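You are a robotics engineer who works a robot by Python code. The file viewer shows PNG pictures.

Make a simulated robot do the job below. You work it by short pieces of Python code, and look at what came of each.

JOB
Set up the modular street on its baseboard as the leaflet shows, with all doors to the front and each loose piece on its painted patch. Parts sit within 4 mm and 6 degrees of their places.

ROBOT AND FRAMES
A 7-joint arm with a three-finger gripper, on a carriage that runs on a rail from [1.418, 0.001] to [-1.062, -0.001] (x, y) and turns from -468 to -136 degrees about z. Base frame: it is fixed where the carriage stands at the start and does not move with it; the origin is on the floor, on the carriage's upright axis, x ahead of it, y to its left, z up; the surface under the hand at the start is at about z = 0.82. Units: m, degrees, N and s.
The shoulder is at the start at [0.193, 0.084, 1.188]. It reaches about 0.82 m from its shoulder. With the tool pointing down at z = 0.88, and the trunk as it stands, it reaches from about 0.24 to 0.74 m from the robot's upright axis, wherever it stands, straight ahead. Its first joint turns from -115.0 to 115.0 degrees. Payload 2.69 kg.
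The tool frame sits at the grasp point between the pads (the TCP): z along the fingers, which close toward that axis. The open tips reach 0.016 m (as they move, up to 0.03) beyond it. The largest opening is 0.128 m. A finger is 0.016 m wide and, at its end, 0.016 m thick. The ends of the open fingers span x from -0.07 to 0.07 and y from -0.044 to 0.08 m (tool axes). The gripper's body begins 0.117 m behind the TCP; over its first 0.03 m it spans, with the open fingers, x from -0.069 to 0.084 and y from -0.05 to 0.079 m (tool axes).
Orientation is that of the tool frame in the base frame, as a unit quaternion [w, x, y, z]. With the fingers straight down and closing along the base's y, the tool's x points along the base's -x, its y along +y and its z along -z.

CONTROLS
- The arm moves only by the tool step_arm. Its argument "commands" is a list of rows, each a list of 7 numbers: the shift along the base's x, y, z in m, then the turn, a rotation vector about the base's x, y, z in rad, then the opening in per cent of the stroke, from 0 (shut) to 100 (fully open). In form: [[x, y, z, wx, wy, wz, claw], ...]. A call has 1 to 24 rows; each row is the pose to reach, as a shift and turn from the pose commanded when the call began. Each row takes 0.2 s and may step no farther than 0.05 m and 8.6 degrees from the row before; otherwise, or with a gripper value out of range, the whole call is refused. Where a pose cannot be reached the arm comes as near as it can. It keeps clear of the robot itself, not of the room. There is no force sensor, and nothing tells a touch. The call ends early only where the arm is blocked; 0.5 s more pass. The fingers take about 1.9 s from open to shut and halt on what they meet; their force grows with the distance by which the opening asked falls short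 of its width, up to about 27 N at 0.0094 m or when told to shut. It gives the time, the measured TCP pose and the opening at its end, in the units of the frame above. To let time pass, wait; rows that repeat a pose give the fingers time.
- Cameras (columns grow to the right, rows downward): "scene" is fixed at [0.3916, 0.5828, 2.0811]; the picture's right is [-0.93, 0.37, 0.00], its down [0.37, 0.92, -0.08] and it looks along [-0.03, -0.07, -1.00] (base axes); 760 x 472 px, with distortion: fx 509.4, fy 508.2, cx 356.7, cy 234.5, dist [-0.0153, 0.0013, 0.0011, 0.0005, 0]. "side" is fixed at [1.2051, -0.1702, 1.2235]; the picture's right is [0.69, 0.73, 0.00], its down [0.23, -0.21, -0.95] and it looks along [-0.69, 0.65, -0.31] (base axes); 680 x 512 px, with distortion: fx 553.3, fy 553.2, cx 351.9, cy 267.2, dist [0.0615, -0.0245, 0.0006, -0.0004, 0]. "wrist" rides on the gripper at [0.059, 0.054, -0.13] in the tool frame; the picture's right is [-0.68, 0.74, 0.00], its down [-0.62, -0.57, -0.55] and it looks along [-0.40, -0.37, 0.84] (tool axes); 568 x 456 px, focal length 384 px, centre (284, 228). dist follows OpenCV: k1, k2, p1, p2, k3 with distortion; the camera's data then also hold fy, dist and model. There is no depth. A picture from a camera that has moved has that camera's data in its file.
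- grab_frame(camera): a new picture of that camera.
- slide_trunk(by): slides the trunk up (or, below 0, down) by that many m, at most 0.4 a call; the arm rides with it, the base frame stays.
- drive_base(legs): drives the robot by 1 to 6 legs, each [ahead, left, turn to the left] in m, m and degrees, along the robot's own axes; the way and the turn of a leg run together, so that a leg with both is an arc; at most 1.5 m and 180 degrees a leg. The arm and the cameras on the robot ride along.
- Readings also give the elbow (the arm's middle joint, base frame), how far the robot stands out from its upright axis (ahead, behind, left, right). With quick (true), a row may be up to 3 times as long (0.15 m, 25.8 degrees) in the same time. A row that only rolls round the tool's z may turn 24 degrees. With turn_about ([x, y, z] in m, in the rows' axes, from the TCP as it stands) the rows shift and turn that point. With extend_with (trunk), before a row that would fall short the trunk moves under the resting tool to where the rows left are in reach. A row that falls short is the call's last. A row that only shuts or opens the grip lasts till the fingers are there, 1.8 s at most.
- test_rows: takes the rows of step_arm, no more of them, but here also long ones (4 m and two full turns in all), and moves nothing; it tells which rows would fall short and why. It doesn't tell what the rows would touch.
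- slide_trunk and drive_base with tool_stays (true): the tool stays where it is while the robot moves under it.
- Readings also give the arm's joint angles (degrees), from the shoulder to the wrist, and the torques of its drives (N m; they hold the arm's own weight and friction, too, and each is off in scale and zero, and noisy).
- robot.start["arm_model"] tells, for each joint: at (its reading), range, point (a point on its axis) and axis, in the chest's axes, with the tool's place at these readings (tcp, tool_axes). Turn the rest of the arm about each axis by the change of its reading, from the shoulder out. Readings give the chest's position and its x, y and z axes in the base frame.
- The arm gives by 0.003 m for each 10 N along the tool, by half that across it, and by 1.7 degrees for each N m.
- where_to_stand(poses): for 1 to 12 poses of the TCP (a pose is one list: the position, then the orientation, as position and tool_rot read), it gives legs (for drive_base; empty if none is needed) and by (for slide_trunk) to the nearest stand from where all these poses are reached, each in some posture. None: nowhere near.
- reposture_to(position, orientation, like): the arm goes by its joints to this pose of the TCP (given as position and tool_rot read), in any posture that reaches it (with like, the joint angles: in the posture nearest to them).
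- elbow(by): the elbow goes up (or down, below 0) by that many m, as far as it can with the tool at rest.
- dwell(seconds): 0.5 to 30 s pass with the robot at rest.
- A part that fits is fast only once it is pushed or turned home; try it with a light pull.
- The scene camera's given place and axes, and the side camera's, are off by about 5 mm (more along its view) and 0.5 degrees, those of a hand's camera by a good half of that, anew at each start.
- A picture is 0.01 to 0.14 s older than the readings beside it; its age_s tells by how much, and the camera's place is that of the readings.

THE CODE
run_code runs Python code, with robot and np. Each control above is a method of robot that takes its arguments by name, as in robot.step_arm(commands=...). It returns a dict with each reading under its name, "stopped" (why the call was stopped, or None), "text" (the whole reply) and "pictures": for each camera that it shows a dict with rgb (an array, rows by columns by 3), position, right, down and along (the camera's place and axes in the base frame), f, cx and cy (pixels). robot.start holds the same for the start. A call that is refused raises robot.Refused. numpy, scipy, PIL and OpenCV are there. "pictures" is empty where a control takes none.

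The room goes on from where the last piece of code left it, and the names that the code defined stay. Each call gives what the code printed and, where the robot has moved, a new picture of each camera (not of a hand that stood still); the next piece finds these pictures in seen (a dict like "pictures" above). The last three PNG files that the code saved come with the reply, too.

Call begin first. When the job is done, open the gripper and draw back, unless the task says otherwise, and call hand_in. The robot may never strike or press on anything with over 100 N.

Request:
begin()

```text
The code runs in /workdir/runs/start0.
t: 0.0
position: [0.5221, 0.28, 1.0591]
tool_rot: [0.0, 0.0, 1.0, 0.0]
finger_gap: 0.1277
joint angles: [-32.2, 1.4, 29.1, 95.2, -17.7, 65.3, 13.2]
joint torques: [-0.79, -0.54, -13.03, -7.41, 0.03, 0.02, 0.08]
elbow: [0.3415, 0.1694, 1.4409]
trunk travel left (down, up): [-0.825, 0.165]
robot x, y, heading: [0.0024, -0.0023, 0.1]
stands out: [1.628, 1.272, 0.369, 0.218]
chest position: [0.0008, 0.0003, 1.2084]
chest axes: [[1.0, 0.0, 0.0], [0.0, 1.0, 0.0], [0.0, 0.0, 1.0]]
at 0 s; pictures: scene, wrist, side
```

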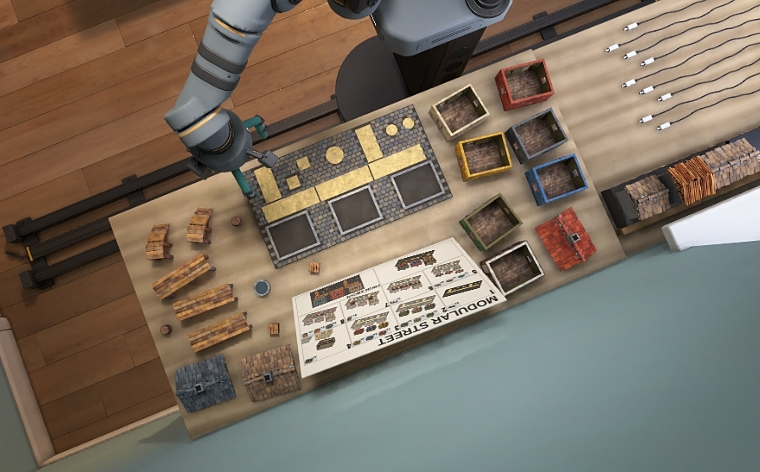

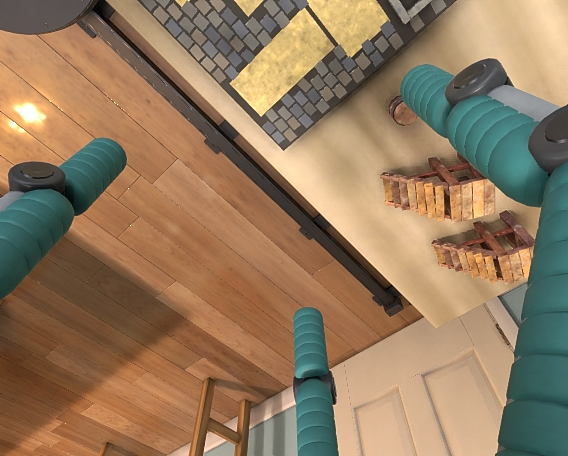

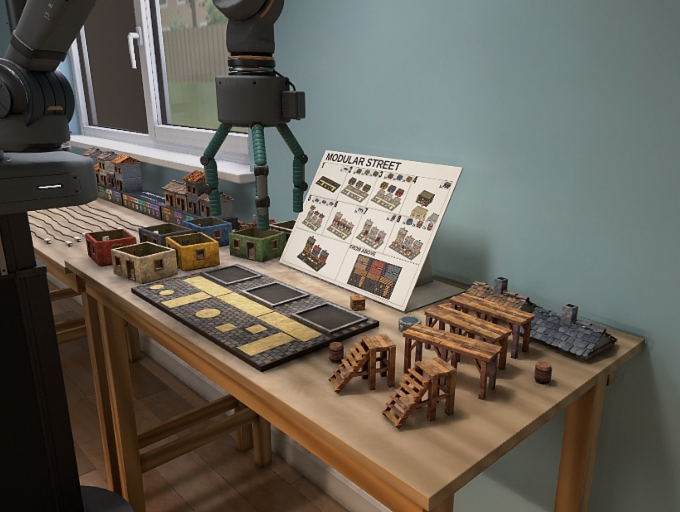

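```python
import cv2
from PIL import Image
for k,v in robot.start.items():
    if k!='pictures': print(k, v)
for k,v in robot.start['pictures'].items():
    print(k, {a:b for a,b in v.items() if a!='rgb'})
def save(a,name,s=1,box=None):
    if isinstance(a,dict): a=a['rgb']
    im=Image.fromarray(np.asarray(a).astype(np.uint8))
    if box: im=im.crop(box)
    if s!=1: im=im.resize((int(im.width*s),int(im.height*s)),Image.LANCZOS)
    im.save(name)
P=robot.start['pictures']
save(P['scene'],'a.png',2.5,(100,30,660,460))
save(P['side'],'b.png',5,(270,140,480,320))
save(P['side'],'c.png',2.4,(70,180,660,450))
```

```text
stopped None
text t: 0.0
position: [0.5221, 0.28, 1.0591]
tool_rot: [0.0, 0.0, 1.0, 0.0]
finger_gap: 0.1277
joint angles: [-32.2, 1.4, 29.1, 95.2, -17.7, 65.3, 13.2]
joint torques: [-0.79, -0.54, -13.03, -7.41, 0.03, 0.02, 0.08]
elbow: [0.3415, 0.1694, 1.4409]
trunk travel left (down, up): [-0.825, 0.165]
robot x, y, heading: [0.0024, -0.0023, 0.1]
stands out: [1.628, 1.272, 0.369, 0.218]
chest position: [0.0008, 0.0003, 1.2084]
chest axes: [[1.0, 0.0, 0.0], [0.0, 1.0, 0.0], [0.0, 0.0, 1.0]]
t 0.0
position [0.5221, 0.28, 1.0591]
tool_rot [0.0, 0.0, 1.0, 0.0]
finger_gap 0.1277
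joint angles [-32.2, 1.4, 29.1, 95.2, -17.7, 65.3, 13.2]
joint torques [-0.79, -0.54, -13.03, -7.41, 0.03, 0.02, 0.08]
elbow [0.3415, 0.1694, 1.4409]
trunk travel left (down, up) [-0.825, 0.165]
robot x, y, heading [0.0024, -0.0023, 0.1]
stands out [1.628, 1.272, 0.369, 0.218]
chest position [0.0008, 0.0003, 1.2084]
chest axes [[1.0, 0.0, 0.0], [0.0, 1.0, 0.0], [0.0, 0.0, 1.0]]
arm_model {'at': [-32.24, 1.35, 29.07, 95.24, -17.73, 65.26, 13.15], 'range': [[-112.0, 112.0], [-135.0, 135.0], [-18.0, 155.0], [2.0, 147.0], [-164.0, 164.0], [-164.0, 164.0], [-172.0, 172.0]], 'point': [[0.06, 0.0, -0.1], [0.1928, 0.0838, -0.02], [0.1928, 0.0838, 0.0], [0.3389, 0.1712, 0.234], [0.4088, 0.2129, 0.2209], [0.5211, 0.2801, 0.1315], [0.5211, 0.2802, 0.0615]], 'axis': [[0.0, 0.0, -1.0], [0.0, 0.0, -1.0], [-0.5133, 0.8582, 0.0], [-0.5133, 0.8582, 0.0], [0.7088, 0.424, -0.5638], [-0.1965, 0.8436, -0.4998], [0.0, 0.0005, -1.0]], 'slides': [False, False, False, False, False, False, False], 'tcp': [0.5211, 0.2803, -0.1485], 'tool_axes': [[-1.0, 0.0007, 0.0], [0.0007, 1.0, 0.0005], [0.0, 0.0005, -1.0]]}
scene {'position': array([0.3916, 0.5828, 2.0811]), 'right': array([-0.9271,  0.3748,  0.    ]), 'down': array([ 0.3736,  0.9241, -0.0804]), 'along': array([-0.0301, -0.0746, -0.9968]), 'f': 509.4, 'cx': 356.7, 'cy': 234.5, 'fy': 508.2, 'dist': array([-0.0153,  0.0013,  0.0011,  0.0005,  0.    ]), 'model': 'radial', 'age_s': 0.078}
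wrist {'position': array([0.4624, 0.3348, 1.1906]), 'right': array([0.6782, 0.7349, 0.0011]), 'down': array([ 0.6138, -0.5671,  0.5493]), 'along': array([ 0.4043, -0.3719, -0.8356]), 'f': 383.5, 'cx': 284.0, 'cy': 228.0, 'age_s': 0.026}
side {'position': array([ 1.2051, -0.1702,  1.2235]), 'right': array([0.685 , 0.7286, 0.    ]), 'down': array([ 0.2255, -0.2121, -0.9509]), 'along': array([-0.6928,  0.6513, -0.3096]), 'f': 553.3, 'cx': 351.9, 'cy': 267.2, 'fy': 553.2, 'dist': array([ 0.0615, -0.0245,  0.0006, -0.0004,  0.    ]), 'model': 'radial', 'age_s': 0.048}
at 0 s; pictures: a.png, b.png, c.png
```

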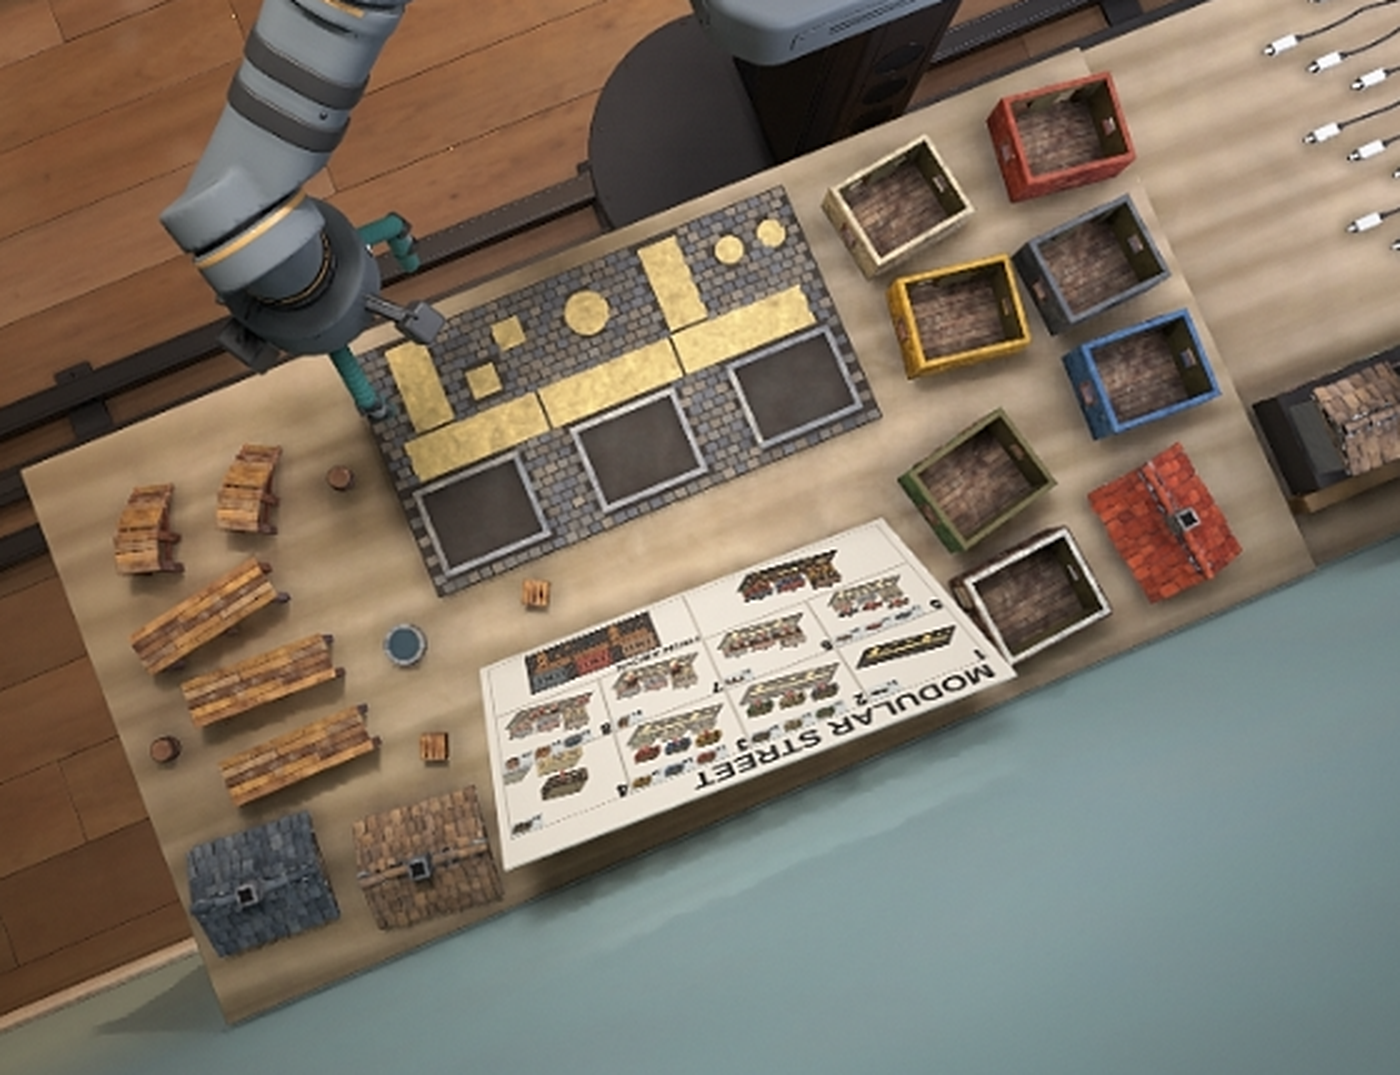

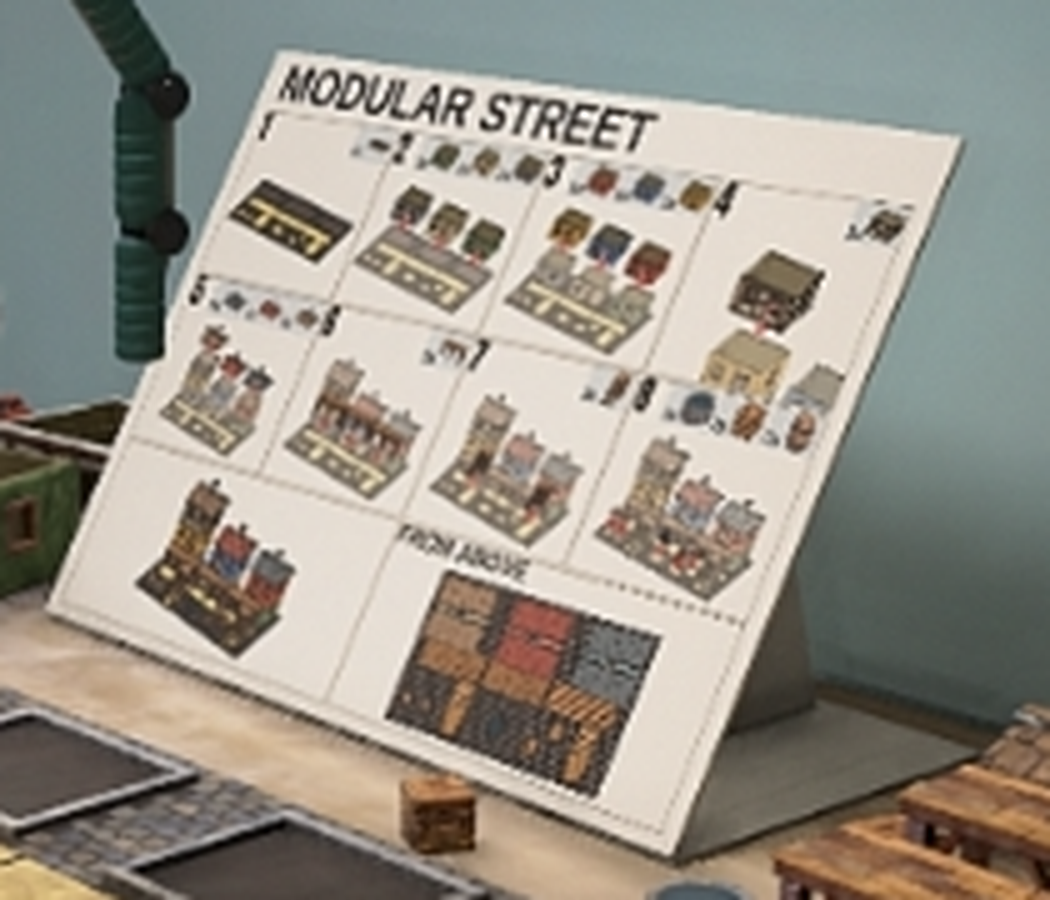

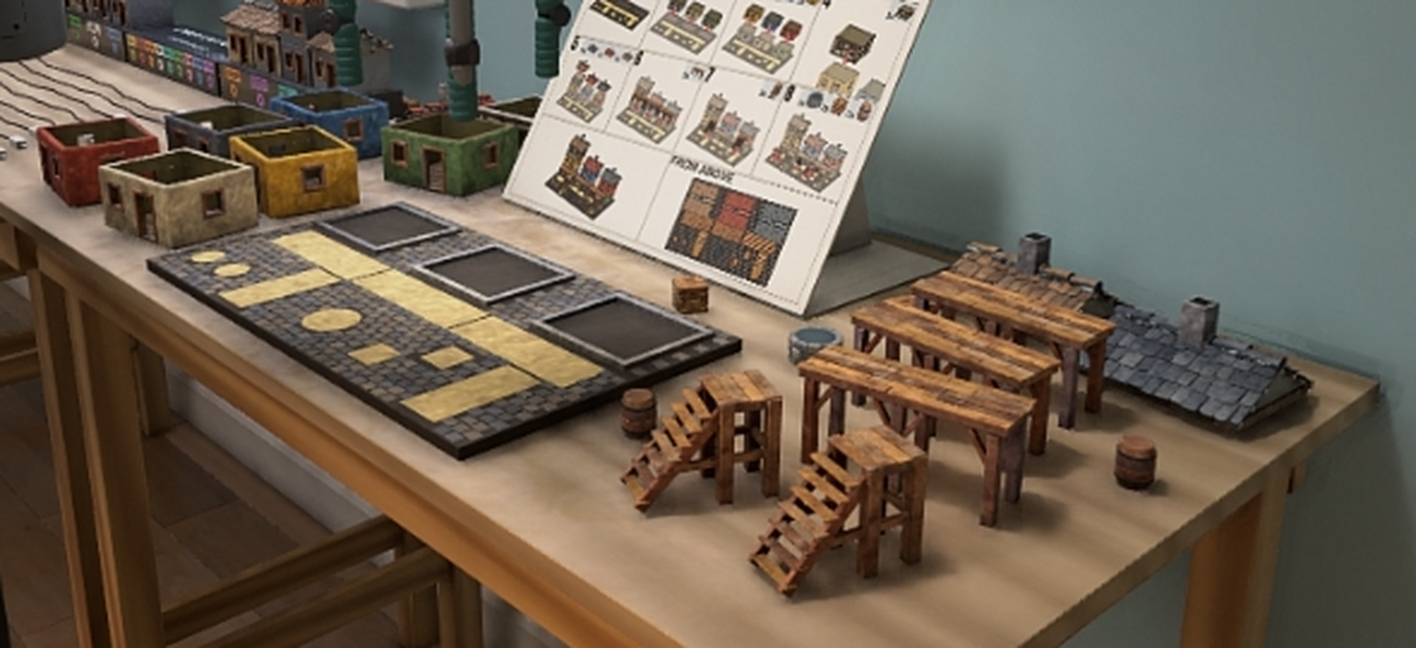

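```python
from scipy.spatial.transform import Rotation as Rot
from PIL import ImageDraw
def camR(c): 
    R=np.array([c['right'],c['down'],c['along']],float)
    u,s,vt=np.linalg.svd(R); return u@vt
def K_(c): return np.array([[c['f'],0,c['cx']],[0,c.get('fy',c['f']),c['cy']],[0,0,1.]])
def proj(c,P):
    P=np.asarray(P,float); sh=P.shape[:-1]
    q=(P.reshape(-1,3)-c['position'])@camR(c).T
    x=q[:,0]/q[:,2]; y=q[:,1]/q[:,2]
    d=c.get('dist')
    if d is not None:
        r2=x*x+y*y; k=1+d[0]*r2+d[1]*r2*r2+d[4]*r2**3
        x,y=x*k+2*d[2]*x*y+d[3]*(r2+2*x*x), y*k+d[2]*(r2+2*y*y)+2*d[3]*x*y
    u=np.stack([c['f']*x+c['cx'],c.get('fy',c['f'])*y+c['cy']],-1)
    u[q[:,2]<=0.005]=-1e4
    return u.reshape(sh+(2,))
def ray(c,uv):
    uv=np.asarray(uv,float).reshape(-1,1,2)
    d=c.get('dist'); d=np.zeros(5) if d is None else np.asarray(d,float)
    n=cv2.undistortPoints(uv,K_(c),d).reshape(-1,2)
    v=np.c_[n,np.ones(len(n))]@camR(c)
    return v/np.linalg.norm(v,axis=1,keepdims=True)
def hit(c,uv,z):
    v=ray(c,uv); t=(z-c['position'][2])/v[:,2]
    return np.squeeze(c['position']+v*t[:,None])
def tri(obs):
    A=np.zeros((3,3));b=np.zeros(3)
    for c,uv in obs:
        v=ray(c,uv)[0]; M=np.eye(3)-np.outer(v,v); A+=M; b+=M@c['position']
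    p=np.linalg.solve(A,b)
    return p,[np.round(proj(c,p)-uv,1) for c,uv in obs]
def ortho(c,x0,x1,y0,y1,z,res=0.001,grid=0.05,name=None):
    xs=np.arange(x0,x1,res); ys=np.arange(y1,y0,-res)
    X,Y=np.meshgrid(xs,ys)
    u=proj(c,np.stack([X,Y,np.full_like(X,z)],-1)).astype(np.float32)
    im=cv2.remap(np.ascontiguousarray(c['rgb']).astype(np.uint8),u[...,0],u[...,1],cv2.INTER_CUBIC)
    if grid:
        I=Image.fromarray(im); D=ImageDraw.Draw(I,'RGBA')
        for g in np.arange(np.ceil(x0/grid),x1/grid):
            px=(g*grid-x0)/res; D.line([(px,0),(px,I.height)],fill=(0,255,255,70)); D.text((px+2,2),'%.3f'%(g*grid),fill=(255,255,0,255))
        for g in np.arange(np.ceil(y0/grid),y1/grid):
            py=(y1-g*grid)/res; D.line([(0,py),(I.width,py)],fill=(0,255,255,70)); D.text((2,py+2),'%.3f'%(g*grid),fill=(255,255,0,255))
        im=np.array(I)
    if name: Image.fromarray(im).save(name)
    return im
S0=P['scene']; SD0=P['side']
ortho(S0,-0.3,1.05,0.15,0.95,0.82,0.001,0.05,'a.png')
# triangulate baseboard corners
for a,b in [((276,268),(379,321)),((413,104),(131.5,288))]:
    print(tri([(S0,a),(SD0,b)]))
```

```text
(array([0.57003598, 0.49197403, 0.82345767]), [array([-0.2,  0.5]), array([-0.7,  0. ])])
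(array([0.0993454 , 0.2381621 , 0.82595103]), [array([-0.2,  1.6]), array([-2. , -0.4])])
at 0 s; pictures: a.png
```

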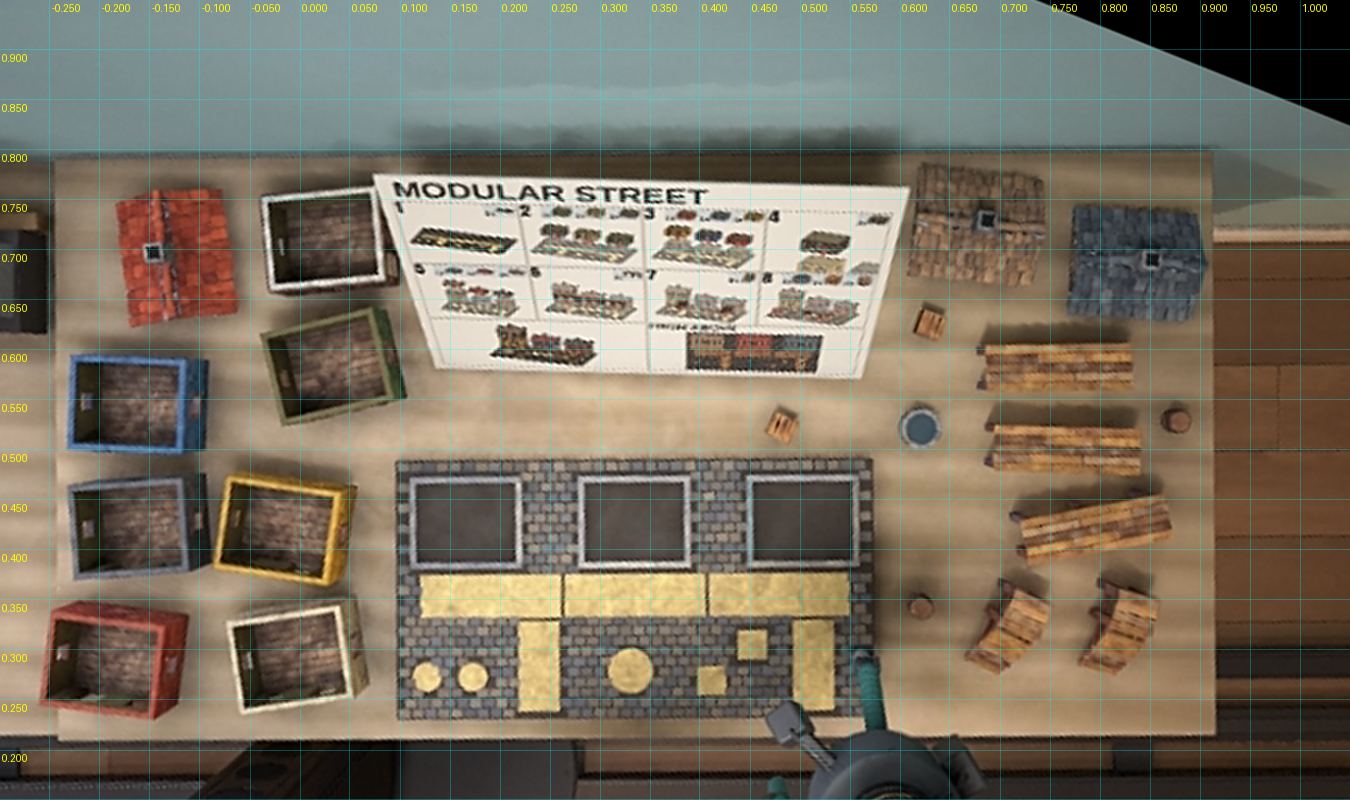

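```python
ST={'last':robot.start}
def q2R(q): return Rot.from_quat([q[1],q[2],q[3],q[0]]).as_matrix()
def R2q(R):
    x,y,z,w=Rot.from_matrix(R).as_quat(); return [w,x,y,z]
R0=np.diag([-1.,1,-1])
def Rz(d): return Rot.from_euler('z',d,degrees=True).as_matrix()
def Rx(d): return Rot.from_euler('x',d,degrees=True).as_matrix()
def Ry(d): return Rot.from_euler('y',d,degrees=True).as_matrix()
def Rdown(yaw): return Rz(yaw)@R0
ST['p']=np.array(robot.start['position']); ST['R']=q2R(robot.start['tool_rot']); ST['g']=100.
def brief(r):
    R=q2R(r['tool_rot']); yaw=np.degrees(np.arctan2(-R[0,1],R[1,1]))
    print('t',r['t'],'p',r['position'],'yaw %.1f'%yaw,'z',np.round(R[:,2],3),'gap',r['finger_gap'],'q',r['joint angles'],'base',r['robot x, y, heading'],'STOP '+str(r['stopped']) if r['stopped'] else '')
def sync(r):
    ST['last']=r; ST['p']=np.array(r['position']); ST['R']=q2R(r['tool_rot'])
def path(way,step=0.04,astep=7.5):
    # way: list of (p,R,g) absolute -> list of absolute rows
    p,R,g=ST['p'],ST['R'],ST['g']; out=[]
    for w in way:
        p1=p if w[0] is None else np.array(w[0],float); R1=R if w[1] is None else w[1]; g1=g if (len(w)<3 or w[2] is None) else w[2]
        st=w[3] if len(w)>3 else step
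        rv=Rot.from_matrix(R1@R.T).as_rotvec()
        n=max(1,int(np.ceil(max(np.linalg.norm(p1-p)/st,np.degrees(np.linalg.norm(rv))/astep)-1e-6)))
        for i in range(1,n+1):
            out.append((p+(p1-p)*i/n,Rot.from_rotvec(rv*i/n).as_matrix()@R,g1))
        p,R,g=p1,R1,g1
    return out
def torows(ab):
    return [list(map(float,np.r_[p-ST['p'],Rot.from_matrix(R@ST['R'].T).as_rotvec(),g])) for p,R,g in ab]
def run(way,step=0.04,astep=7.5,verbose=True):
    ab=path(way,step,astep)
    while ab:
        n=min(20,len(ab)); ch=ab[:n]; ab=ab[n:]
        r=robot.step_arm(commands=torows(ch))
        ST['last']=r; ST['p'],ST['R'],ST['g']=ch[-1]
        err=np.linalg.norm(np.array(r['position'])-ST['p']); ae=np.degrees(Rot.from_matrix(q2R(r['tool_rot'])@ST['R'].T).magnitude())
        if r['stopped'] or err>0.008 or ae>3:
            print('!!! short',err,ae); print(r['text']); sync(r); raise RuntimeError('move fell short')
    if verbose: brief(r)
    return r
def test(way):
    p,R=ST['p'],ST['R']; ab=[]
    for w in way:
        p=p if w[0] is None else np.array(w[0],float); R=R if w[1] is None else w[1]; ab.append((p,R,ST['g']))
    r=robot.test_rows(commands=torows(ab)); print(r['text']); return r
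r=test([((0.35,0.45,1.05),Rdown(66)),((0.35,0.5,1.0),Rx(27)@Rdown(132.7))])
print(r.keys())
print(robot.where_to_stand(poses=[[0.35,0.5,1.0]+R2q(Rx(27)@Rdown(132.7))])['text'])
print(robot.where_to_stand(poses=[[0.67,0.72,0.88]+R2q(Rdown(0))])['text'])
```

```text
every row is in reach
dict_keys(['stopped', 'text', 'every row is in reach', 'pictures'])
legs: []
by: 0.0
legs: [[0.5992, 0.0005, 0.0], [0.0, 0.0, 60.0]]
by: 0.0
at 0 s; pictures: scene, wrist, side
```

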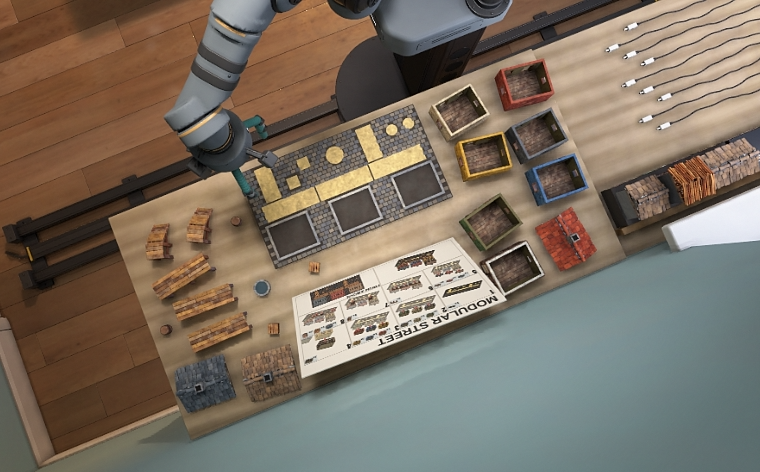

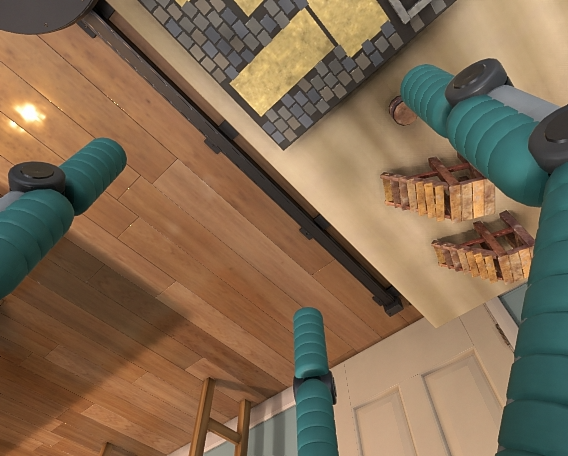

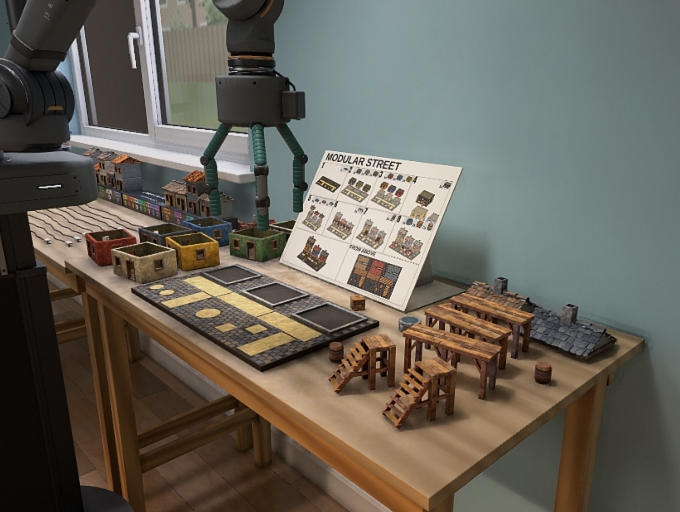

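```python
r=run([((0.35,0.42,1.08),Rdown(66)),((0.35,0.5,1.03),Rx(27)@Rdown(132.7))])
print(r['text']); print(r['pictures'].keys())
def grab(cam='wrist'):
    r=robot.grab_frame(camera=cam); c=dict(r['pictures'][cam]); c['read']={k:v for k,v in r.items() if k not in('pictures','text')}; return c
W=[]; w=grab(); W.append(w); print(w['read'])
save(np.rot90(w['rgb'],2),'a.png',2.2)
```

```text
t 4.3 p [0.3488, 0.4999, 1.0282] yaw 129.7 z [ 0.001  0.451 -0.892] gap 0.1277 q [-15.3, -52.3, 31.8, 107.6, 27.4, 21.1, -99.9] base [0.0024, -0.0023, 0.1] 
t: 4.3
position: [0.3488, 0.4999, 1.0282]
tool_rot: [-0.213, 0.892, -0.388, -0.092]
finger_gap: 0.1277
joint angles: [-15.3, -52.3, 31.8, 107.6, 27.4, 21.1, -99.9]
joint torques: [0.01, -0.99, -13.35, -7.79, 0.37, -0.35, 0.06]
elbow: [0.278, 0.2088, 1.4341]
joints allow a turn about the tool's z of: [310.0, -90.0]
trunk travel left (down, up): [-0.825, 0.165]
robot x, y, heading: [0.0024, -0.0023, 0.1]
stands out: [1.628, 1.272, 0.578, 0.218]
chest position: [0.0008, 0.0004, 1.2084]
chest axes: [[1.0, 0.0, 0.0001], [0.0, 1.0, -0.0001], [-0.0001, 0.0001, 1.0]]
dict_keys([])
{'stopped': None, 'taken': ''}
at 4 s; pictures: scene, wrist, side, a.png
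```

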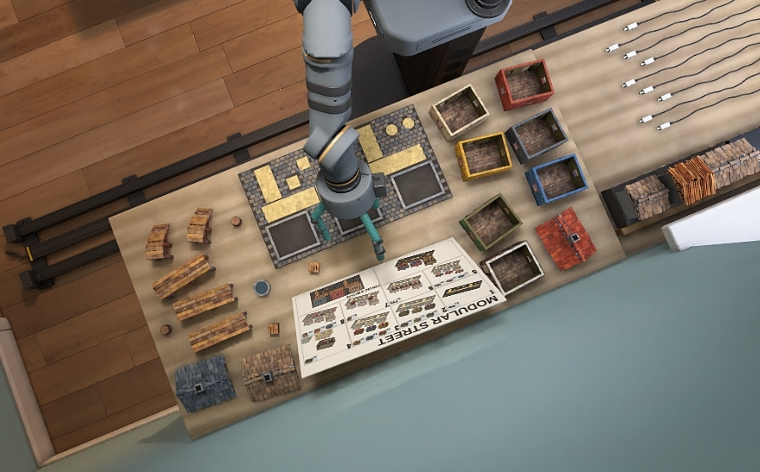

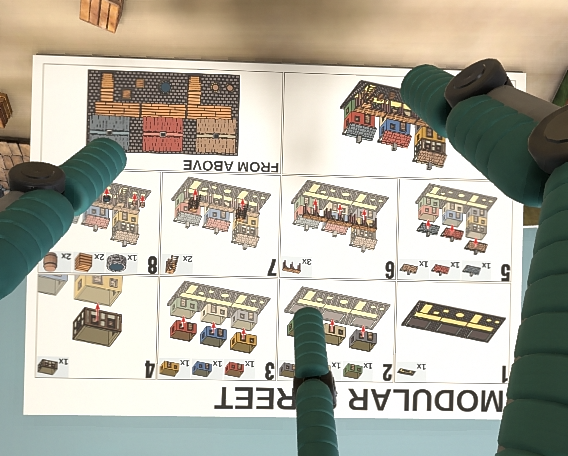

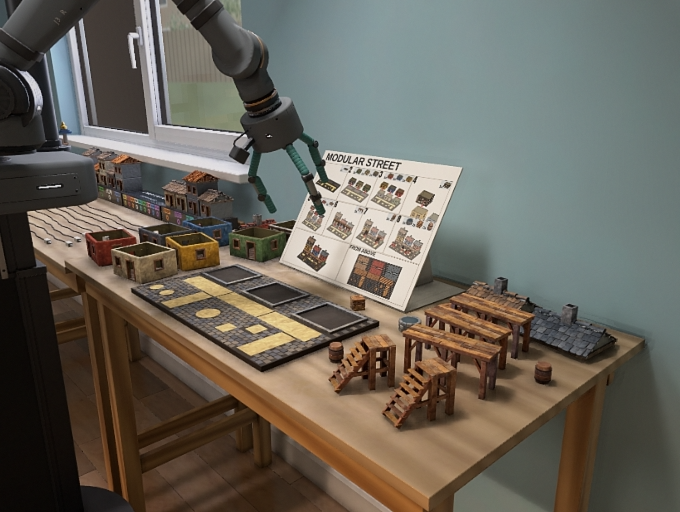

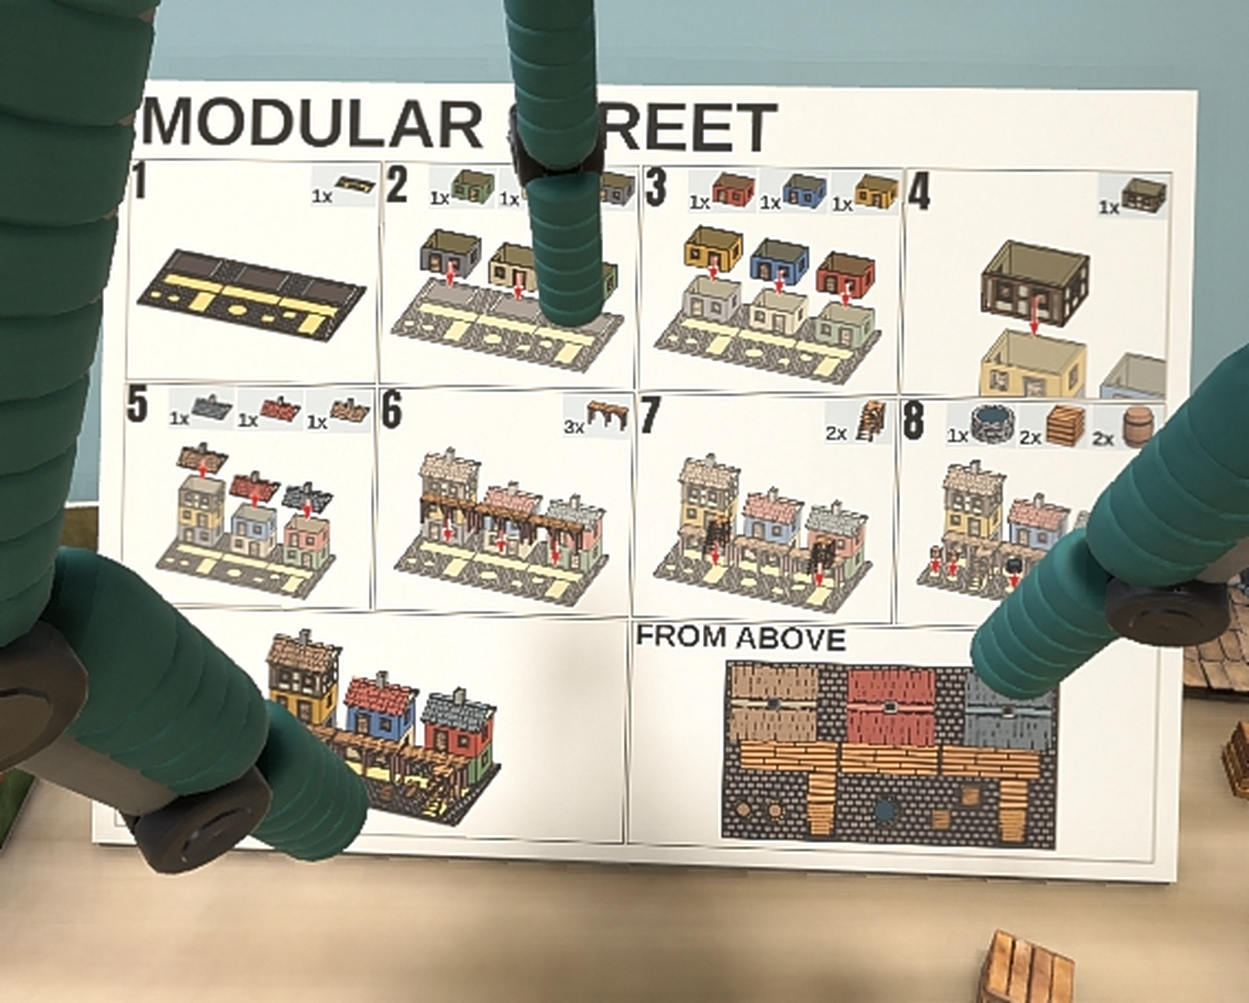

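```python
Rl=Rx(27)@Rdown(132.7)
ims=[]
for p in [(0.31,0.575,1.06),(0.24,0.51,0.945),(0.44,0.51,0.945)]:
    run([(p,Rl)]); w=grab(); W.append(w); ims.append(np.rot90(w['rgb'],2))
save(ims[0],'a.png',2.5,(40,60,568,400)); save(ims[1],'b.png',2.5,(100,60,520,400)); save(ims[2],'c.png',2.5,(100,60,520,400))
```

```text
t 5.4 p [0.3091, 0.5757, 1.0596] yaw 129.6 z [ 0.001  0.446 -0.895] gap 0.1277 q [-32.1, -40.4, 32.3, 97.6, 10.6, 29.7, -82.4] base [0.0024, -0.0023, 0.1] 
t 6.6 p [0.241, 0.5112, 0.9484] yaw 129.4 z [ 0.005  0.452 -0.892] gap 0.1277 q [-5.0, -81.4, 45.2, 106.3, 39.9, 2.4, -87.0] base [0.0024, -0.0023, 0.1] 
t 8.0 p [0.4399, 0.5089, 0.9459] yaw 129.8 z [-0.004  0.45  -0.893] gap 0.1277 q [0.9, -60.7, 56.3, 79.5, 26.6, 28.2, -108.8] base [0.0024, -0.0023, 0.1]
at 8 s; pictures: scene, wrist, side, a.png, b.png, c.png
```

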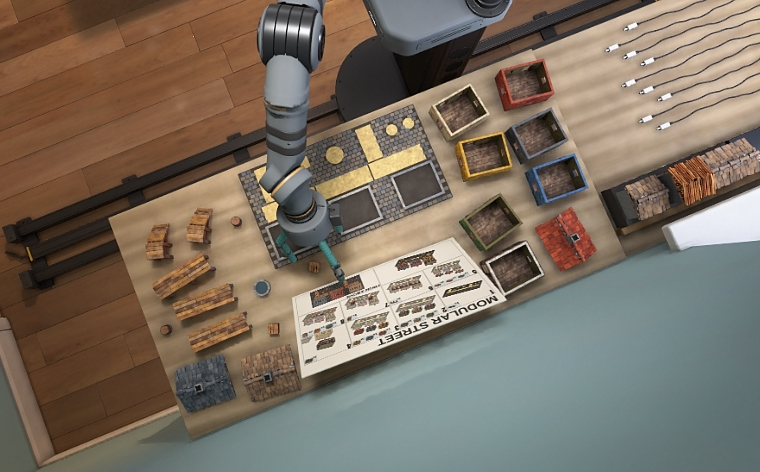

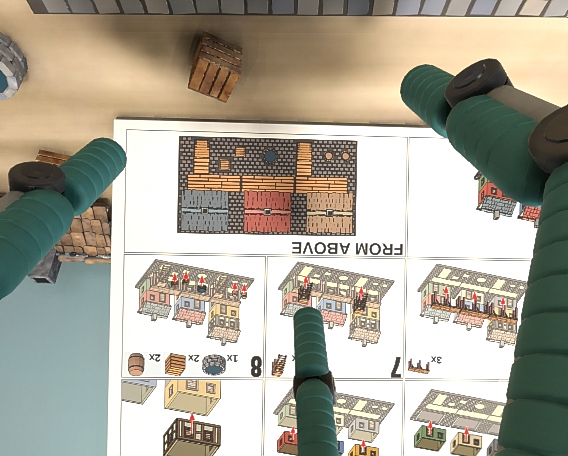

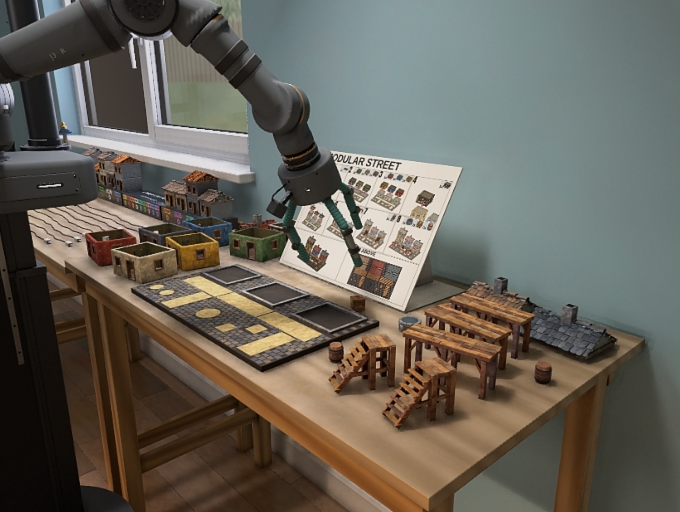

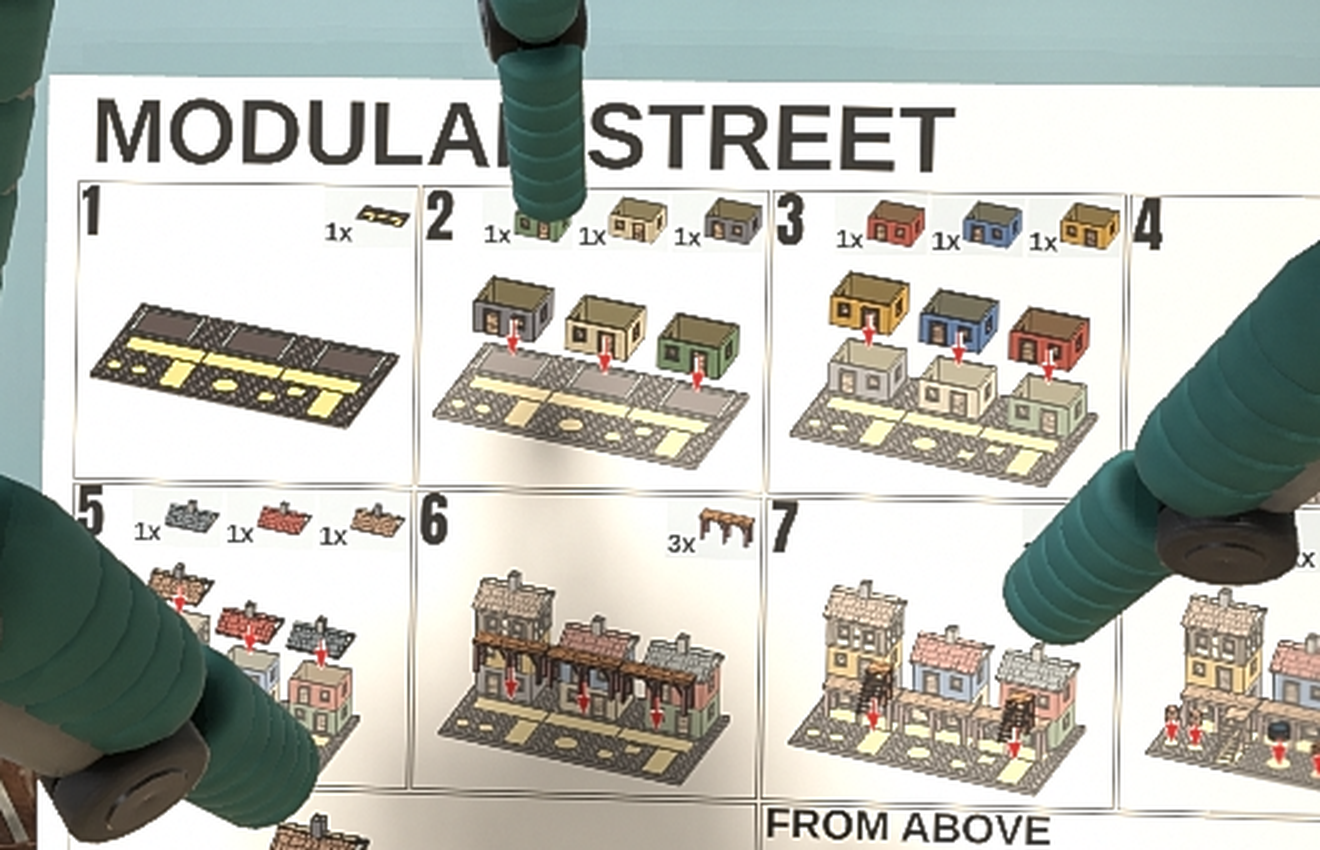

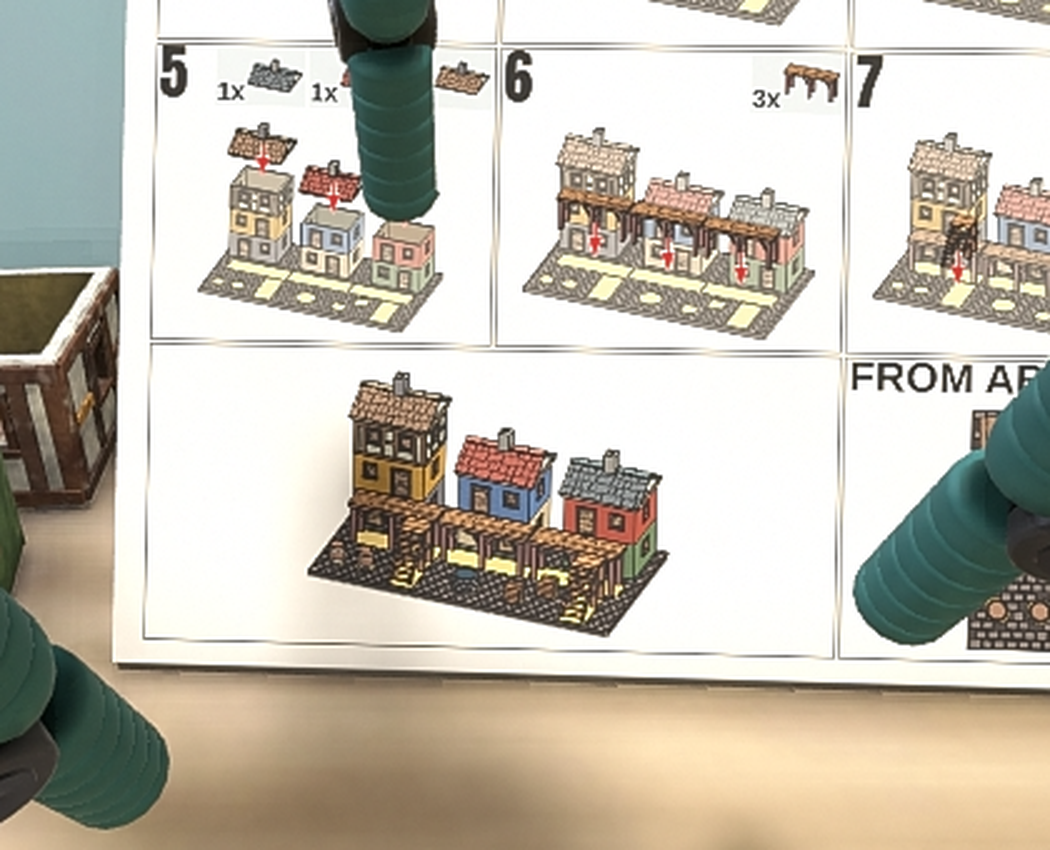

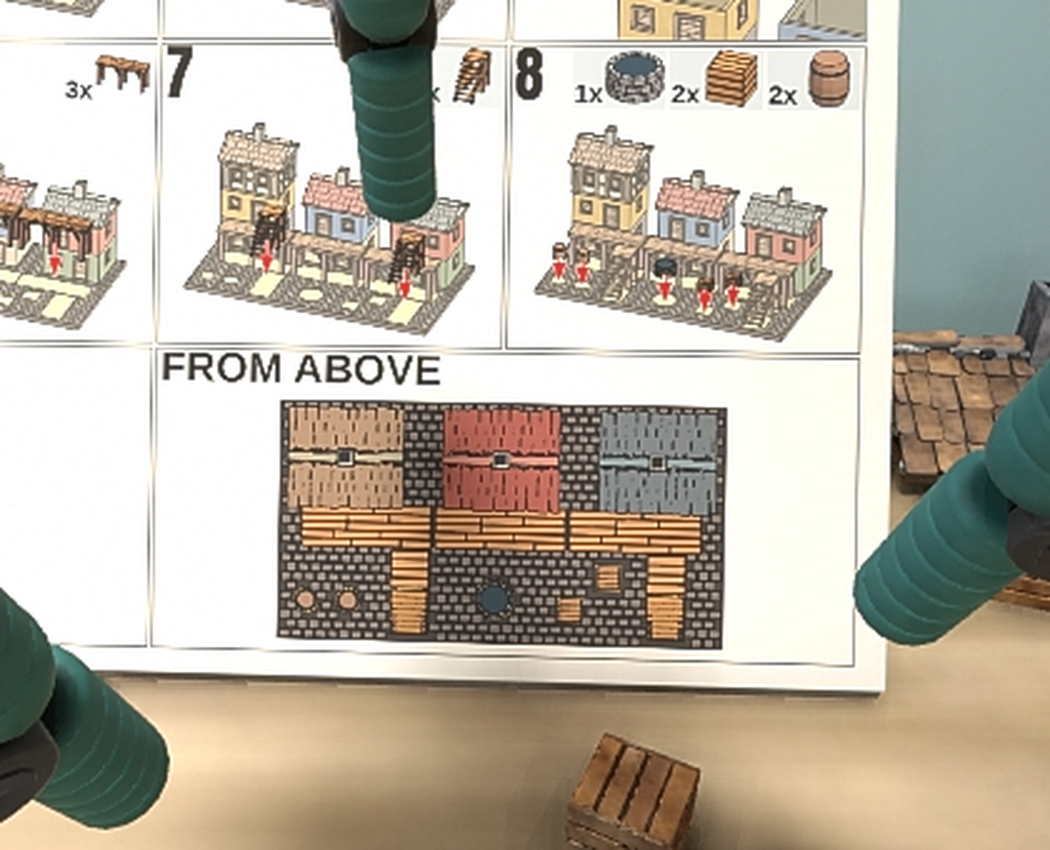

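```python
def grab(cam='wrist'):
    r=robot.grab_frame(camera=cam); c=dict(r['pictures'][cam]); l=ST['last']
    c['tp']=np.array(l['position']); c['tq']=l['tool_rot']; c['cp']=ST['p'].copy(); c['cR']=ST['R'].copy(); c['q']=l['joint angles']; c['base']=l['robot x, y, heading']; c['chest']=l['chest position']; c['gap']=l['finger_gap']
    return c
def settle(n=3):
    return run([(None,None)]*n,verbose=False)
CAL=[]
run([((0.35,0.42,1.05),Rdown(132.7))])
for p,yaw in [((0.33,0.36,1.0),132.7),((0.22,0.36,0.96),132.7),((0.45,0.36,0.96),132.7),((0.42,0.36,0.98),88),((0.42,0.36,0.96),43),((0.28,0.36,0.98),43),((0.28,0.37,0.96),-2),((0.33,0.37,1.0),-47),((0.45,0.37,0.96),-47),((0.38,0.36,0.98),-92),((0.33,0.36,0.97),-137)]:
    run([(p,Rdown(yaw))]); r=settle(); w=grab(); CAL.append(w)
    Rt=q2R(w['tq'])
    print('  ',np.round((w['tp']-w['cp'])*1000,1),np.round(np.degrees(Rot.from_matrix(Rt@w['cR'].T).as_rotvec()),2),np.round(Rt.T@(w['position']-w['tp']),4),np.round(Rt.T@w['along'],4),np.round(Rt.T@w['right'],4))
def sheet(ims,name,cols=3,s=0.8):
    ims=[i['rgb'] if isinstance(i,dict) else i for i in ims]
    h=max(i.shape[0] for i in ims); w=max(i.shape[1] for i in ims); rows=(len(ims)+cols-1)//cols
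    A=np.zeros((h*rows,w*cols,3),np.uint8)
    for k,i in enumerate(ims): A[(k//cols)*h:(k//cols)*h+i.shape[0],(k%cols)*w:(k%cols)*w+i.shape[1]]=i
    save(A,name,s)
sheet(CAL,'a.png',4,0.6)
```

```text
t 9.5 p [0.3502, 0.4224, 1.05] yaw 132.7 z [ 0.001  0.008 -1.   ] gap 0.1277 q [-18.7, -50.4, 32.3, 92.1, -17.4, 64.7, -81.5] base [0.0024, -0.0023, 0.1] 
t 10.6 p [0.3288, 0.3623, 1.0004] yaw 132.7 z [ 0.002  0.005 -1.   ] gap 0.1277 q [-10.4, -60.5, 30.8, 110.0, -11.6, 45.3, -73.8] base [0.0024, -0.0023, 0.1] 
   [-1.2  2.7  0.6] [0.2  0.16 0.12] [ 0.0598  0.0552 -0.1303] [-0.4037 -0.3715  0.8361] [-0.6752  0.7376  0.0017]
t 12.8 p [0.2189, 0.3648, 0.9596] yaw 132.8 z [-0.003  0.003 -1.   ] gap 0.1277 q [-19.9, -68.0, 30.8, 123.2, -7.4, 30.0, -52.8] base [0.0024, -0.0023, 0.1] 
   [-1.4  3.8 -2.1] [0.2  0.16 0.12] [ 0.0587  0.0548 -0.1318] [-0.4035 -0.3702  0.8367] [-6.754e-01  7.375e-01  6.000e-04]
t 15.9 p [0.4483, 0.3586, 0.9603] yaw 132.9 z [-0.003  0.003 -1.   ] gap 0.1277 q [-12.3, -41.7, 42.8, 95.6, -12.3, 48.4, -91.8] base [0.0023, -0.0023, 0.1] 
   [-1.6 -1.5  0.2] [0.2  0.16 0.12] [ 0.0575  0.053  -0.1322] [-0.4038 -0.3714  0.8361] [-0.6758  0.7371  0.001 ]
t 18.3 p [0.4195, 0.3588, 0.9814] yaw 87.7 z [ 0.004 -0.001 -1.   ] gap 0.1277 q [-15.6, -41.3, 36.9, 102.1, -12.7, 47.7, -43.1] base [0.0024, -0.0023, 0.1] 
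   [-0.5 -0.9  1.2] [-0.16 -0.16  0.06] [ 0.0567  0.0555 -0.1295] [-0.4042 -0.372   0.8356] [-0.6789  0.7343 -0.0015]
t 20.6 p [0.4186, 0.3615, 0.9595] yaw 42.8 z [ 0.  0. -1.] gap 0.1277 q [-18.3, -37.7, 39.0, 104.2, -10.9, 42.7, 1.9] base [0.0024, -0.0023, 0.1] 
   [-1.4  1.1 -0.7] [-0.   -0.    0.07] [ 0.0607  0.0534 -0.1317] [-0.4035 -0.368   0.8377] [-0.676   0.7369 -0.002 ]
t 22.6 p [0.2775, 0.3632, 0.9806] yaw 43.1 z [ 0.001  0.003 -1.   ] gap 0.1277 q [-24.7, -51.2, 26.7, 124.0, -9.0, 33.8, 24.4] base [0.0024, -0.0023, 0.1] 
   [-1.3  2.5 -0.1] [-0.04  0.11  0.07] [ 0.0615  0.055  -0.1306] [-0.4044 -0.3699  0.8364] [-0.6765  0.7365 -0.0013]
t 24.9 p [0.2778, 0.3714, 0.9595] yaw -1.9 z [-0.    -0.002 -1.   ] gap 0.1277 q [-28.6, -46.3, 30.2, 124.2, -7.8, 29.6, 69.6] base [0.0024, -0.0023, 0.1] 
   [-0.3  0.3  0.9] [-0.    0.    0.05] [ 0.0604  0.0558 -0.1305] [-0.4054 -0.3701  0.8358] [-0.676   0.7368 -0.0016]
t 27.4 p [0.3293, 0.3692, 0.9998] yaw -47.1 z [ 0.002 -0.001 -1.   ] gap 0.1277 q [-26.5, -40.4, 26.9, 117.1, -11.0, 41.7, 103.4] base [0.0024, -0.0023, 0.1] 
   [-1.  -0.3 -0.3] [ 0.06 -0.15  0.08] [ 0.0587  0.0553 -0.1301] [-0.4035 -0.3718  0.8359] [-6.774e-01  7.356e-01  2.000e-04]
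t 29.3 p [0.4499, 0.368, 0.9603] yaw -47.1 z [-0.004 -0.    -1.   ] gap 0.1277 q [-22.1, -29.6, 42.0, 98.3, -11.9, 46.3, 86.5] base [0.0024, -0.0023, 0.1] 
   [-0.6 -2.   0.6] [ 0.06 -0.15 -0.03] [ 0.0604  0.0539 -0.1314] [-0.4032 -0.3724  0.8358] [-0.677   0.736   0.0013]
t 31.6 p [0.3788, 0.3599, 0.9803] yaw -92.1 z [ 0.001 -0.001 -1.   ] gap 0.1277 q [-28.0, -29.8, 31.5, 114.7, -10.4, 39.2, 140.1] base [0.0024, -0.0023, 0.1] 
   [-0.9 -0.4  0.3] [-0.08 -0.08  0.06] [ 0.0587  0.0552 -0.1309] [-0.4029 -0.3717  0.8364] [-6.779e-01  7.351e-01  1.000e-04]
t 34.0 p [0.3286, 0.36, 0.9709] yaw -137.2 z [-0.003  0.001 -1.   ] gap 0.1277 q [-70.9, 26.7, 28.6, 124.9, -7.5, 30.8, 173.2] base [0.0024, -0.0023, 0.1] 
   [-1.   1.1 -0.5] [-0.06 -0.15  0.07] [ 0.0567  0.0531 -0.1317] [-0.406  -0.3718  0.8348] [-6.760e-01  7.369e-01 -5.000e-04]
at 35 s; pictures: scene, wrist, side, a.png
```

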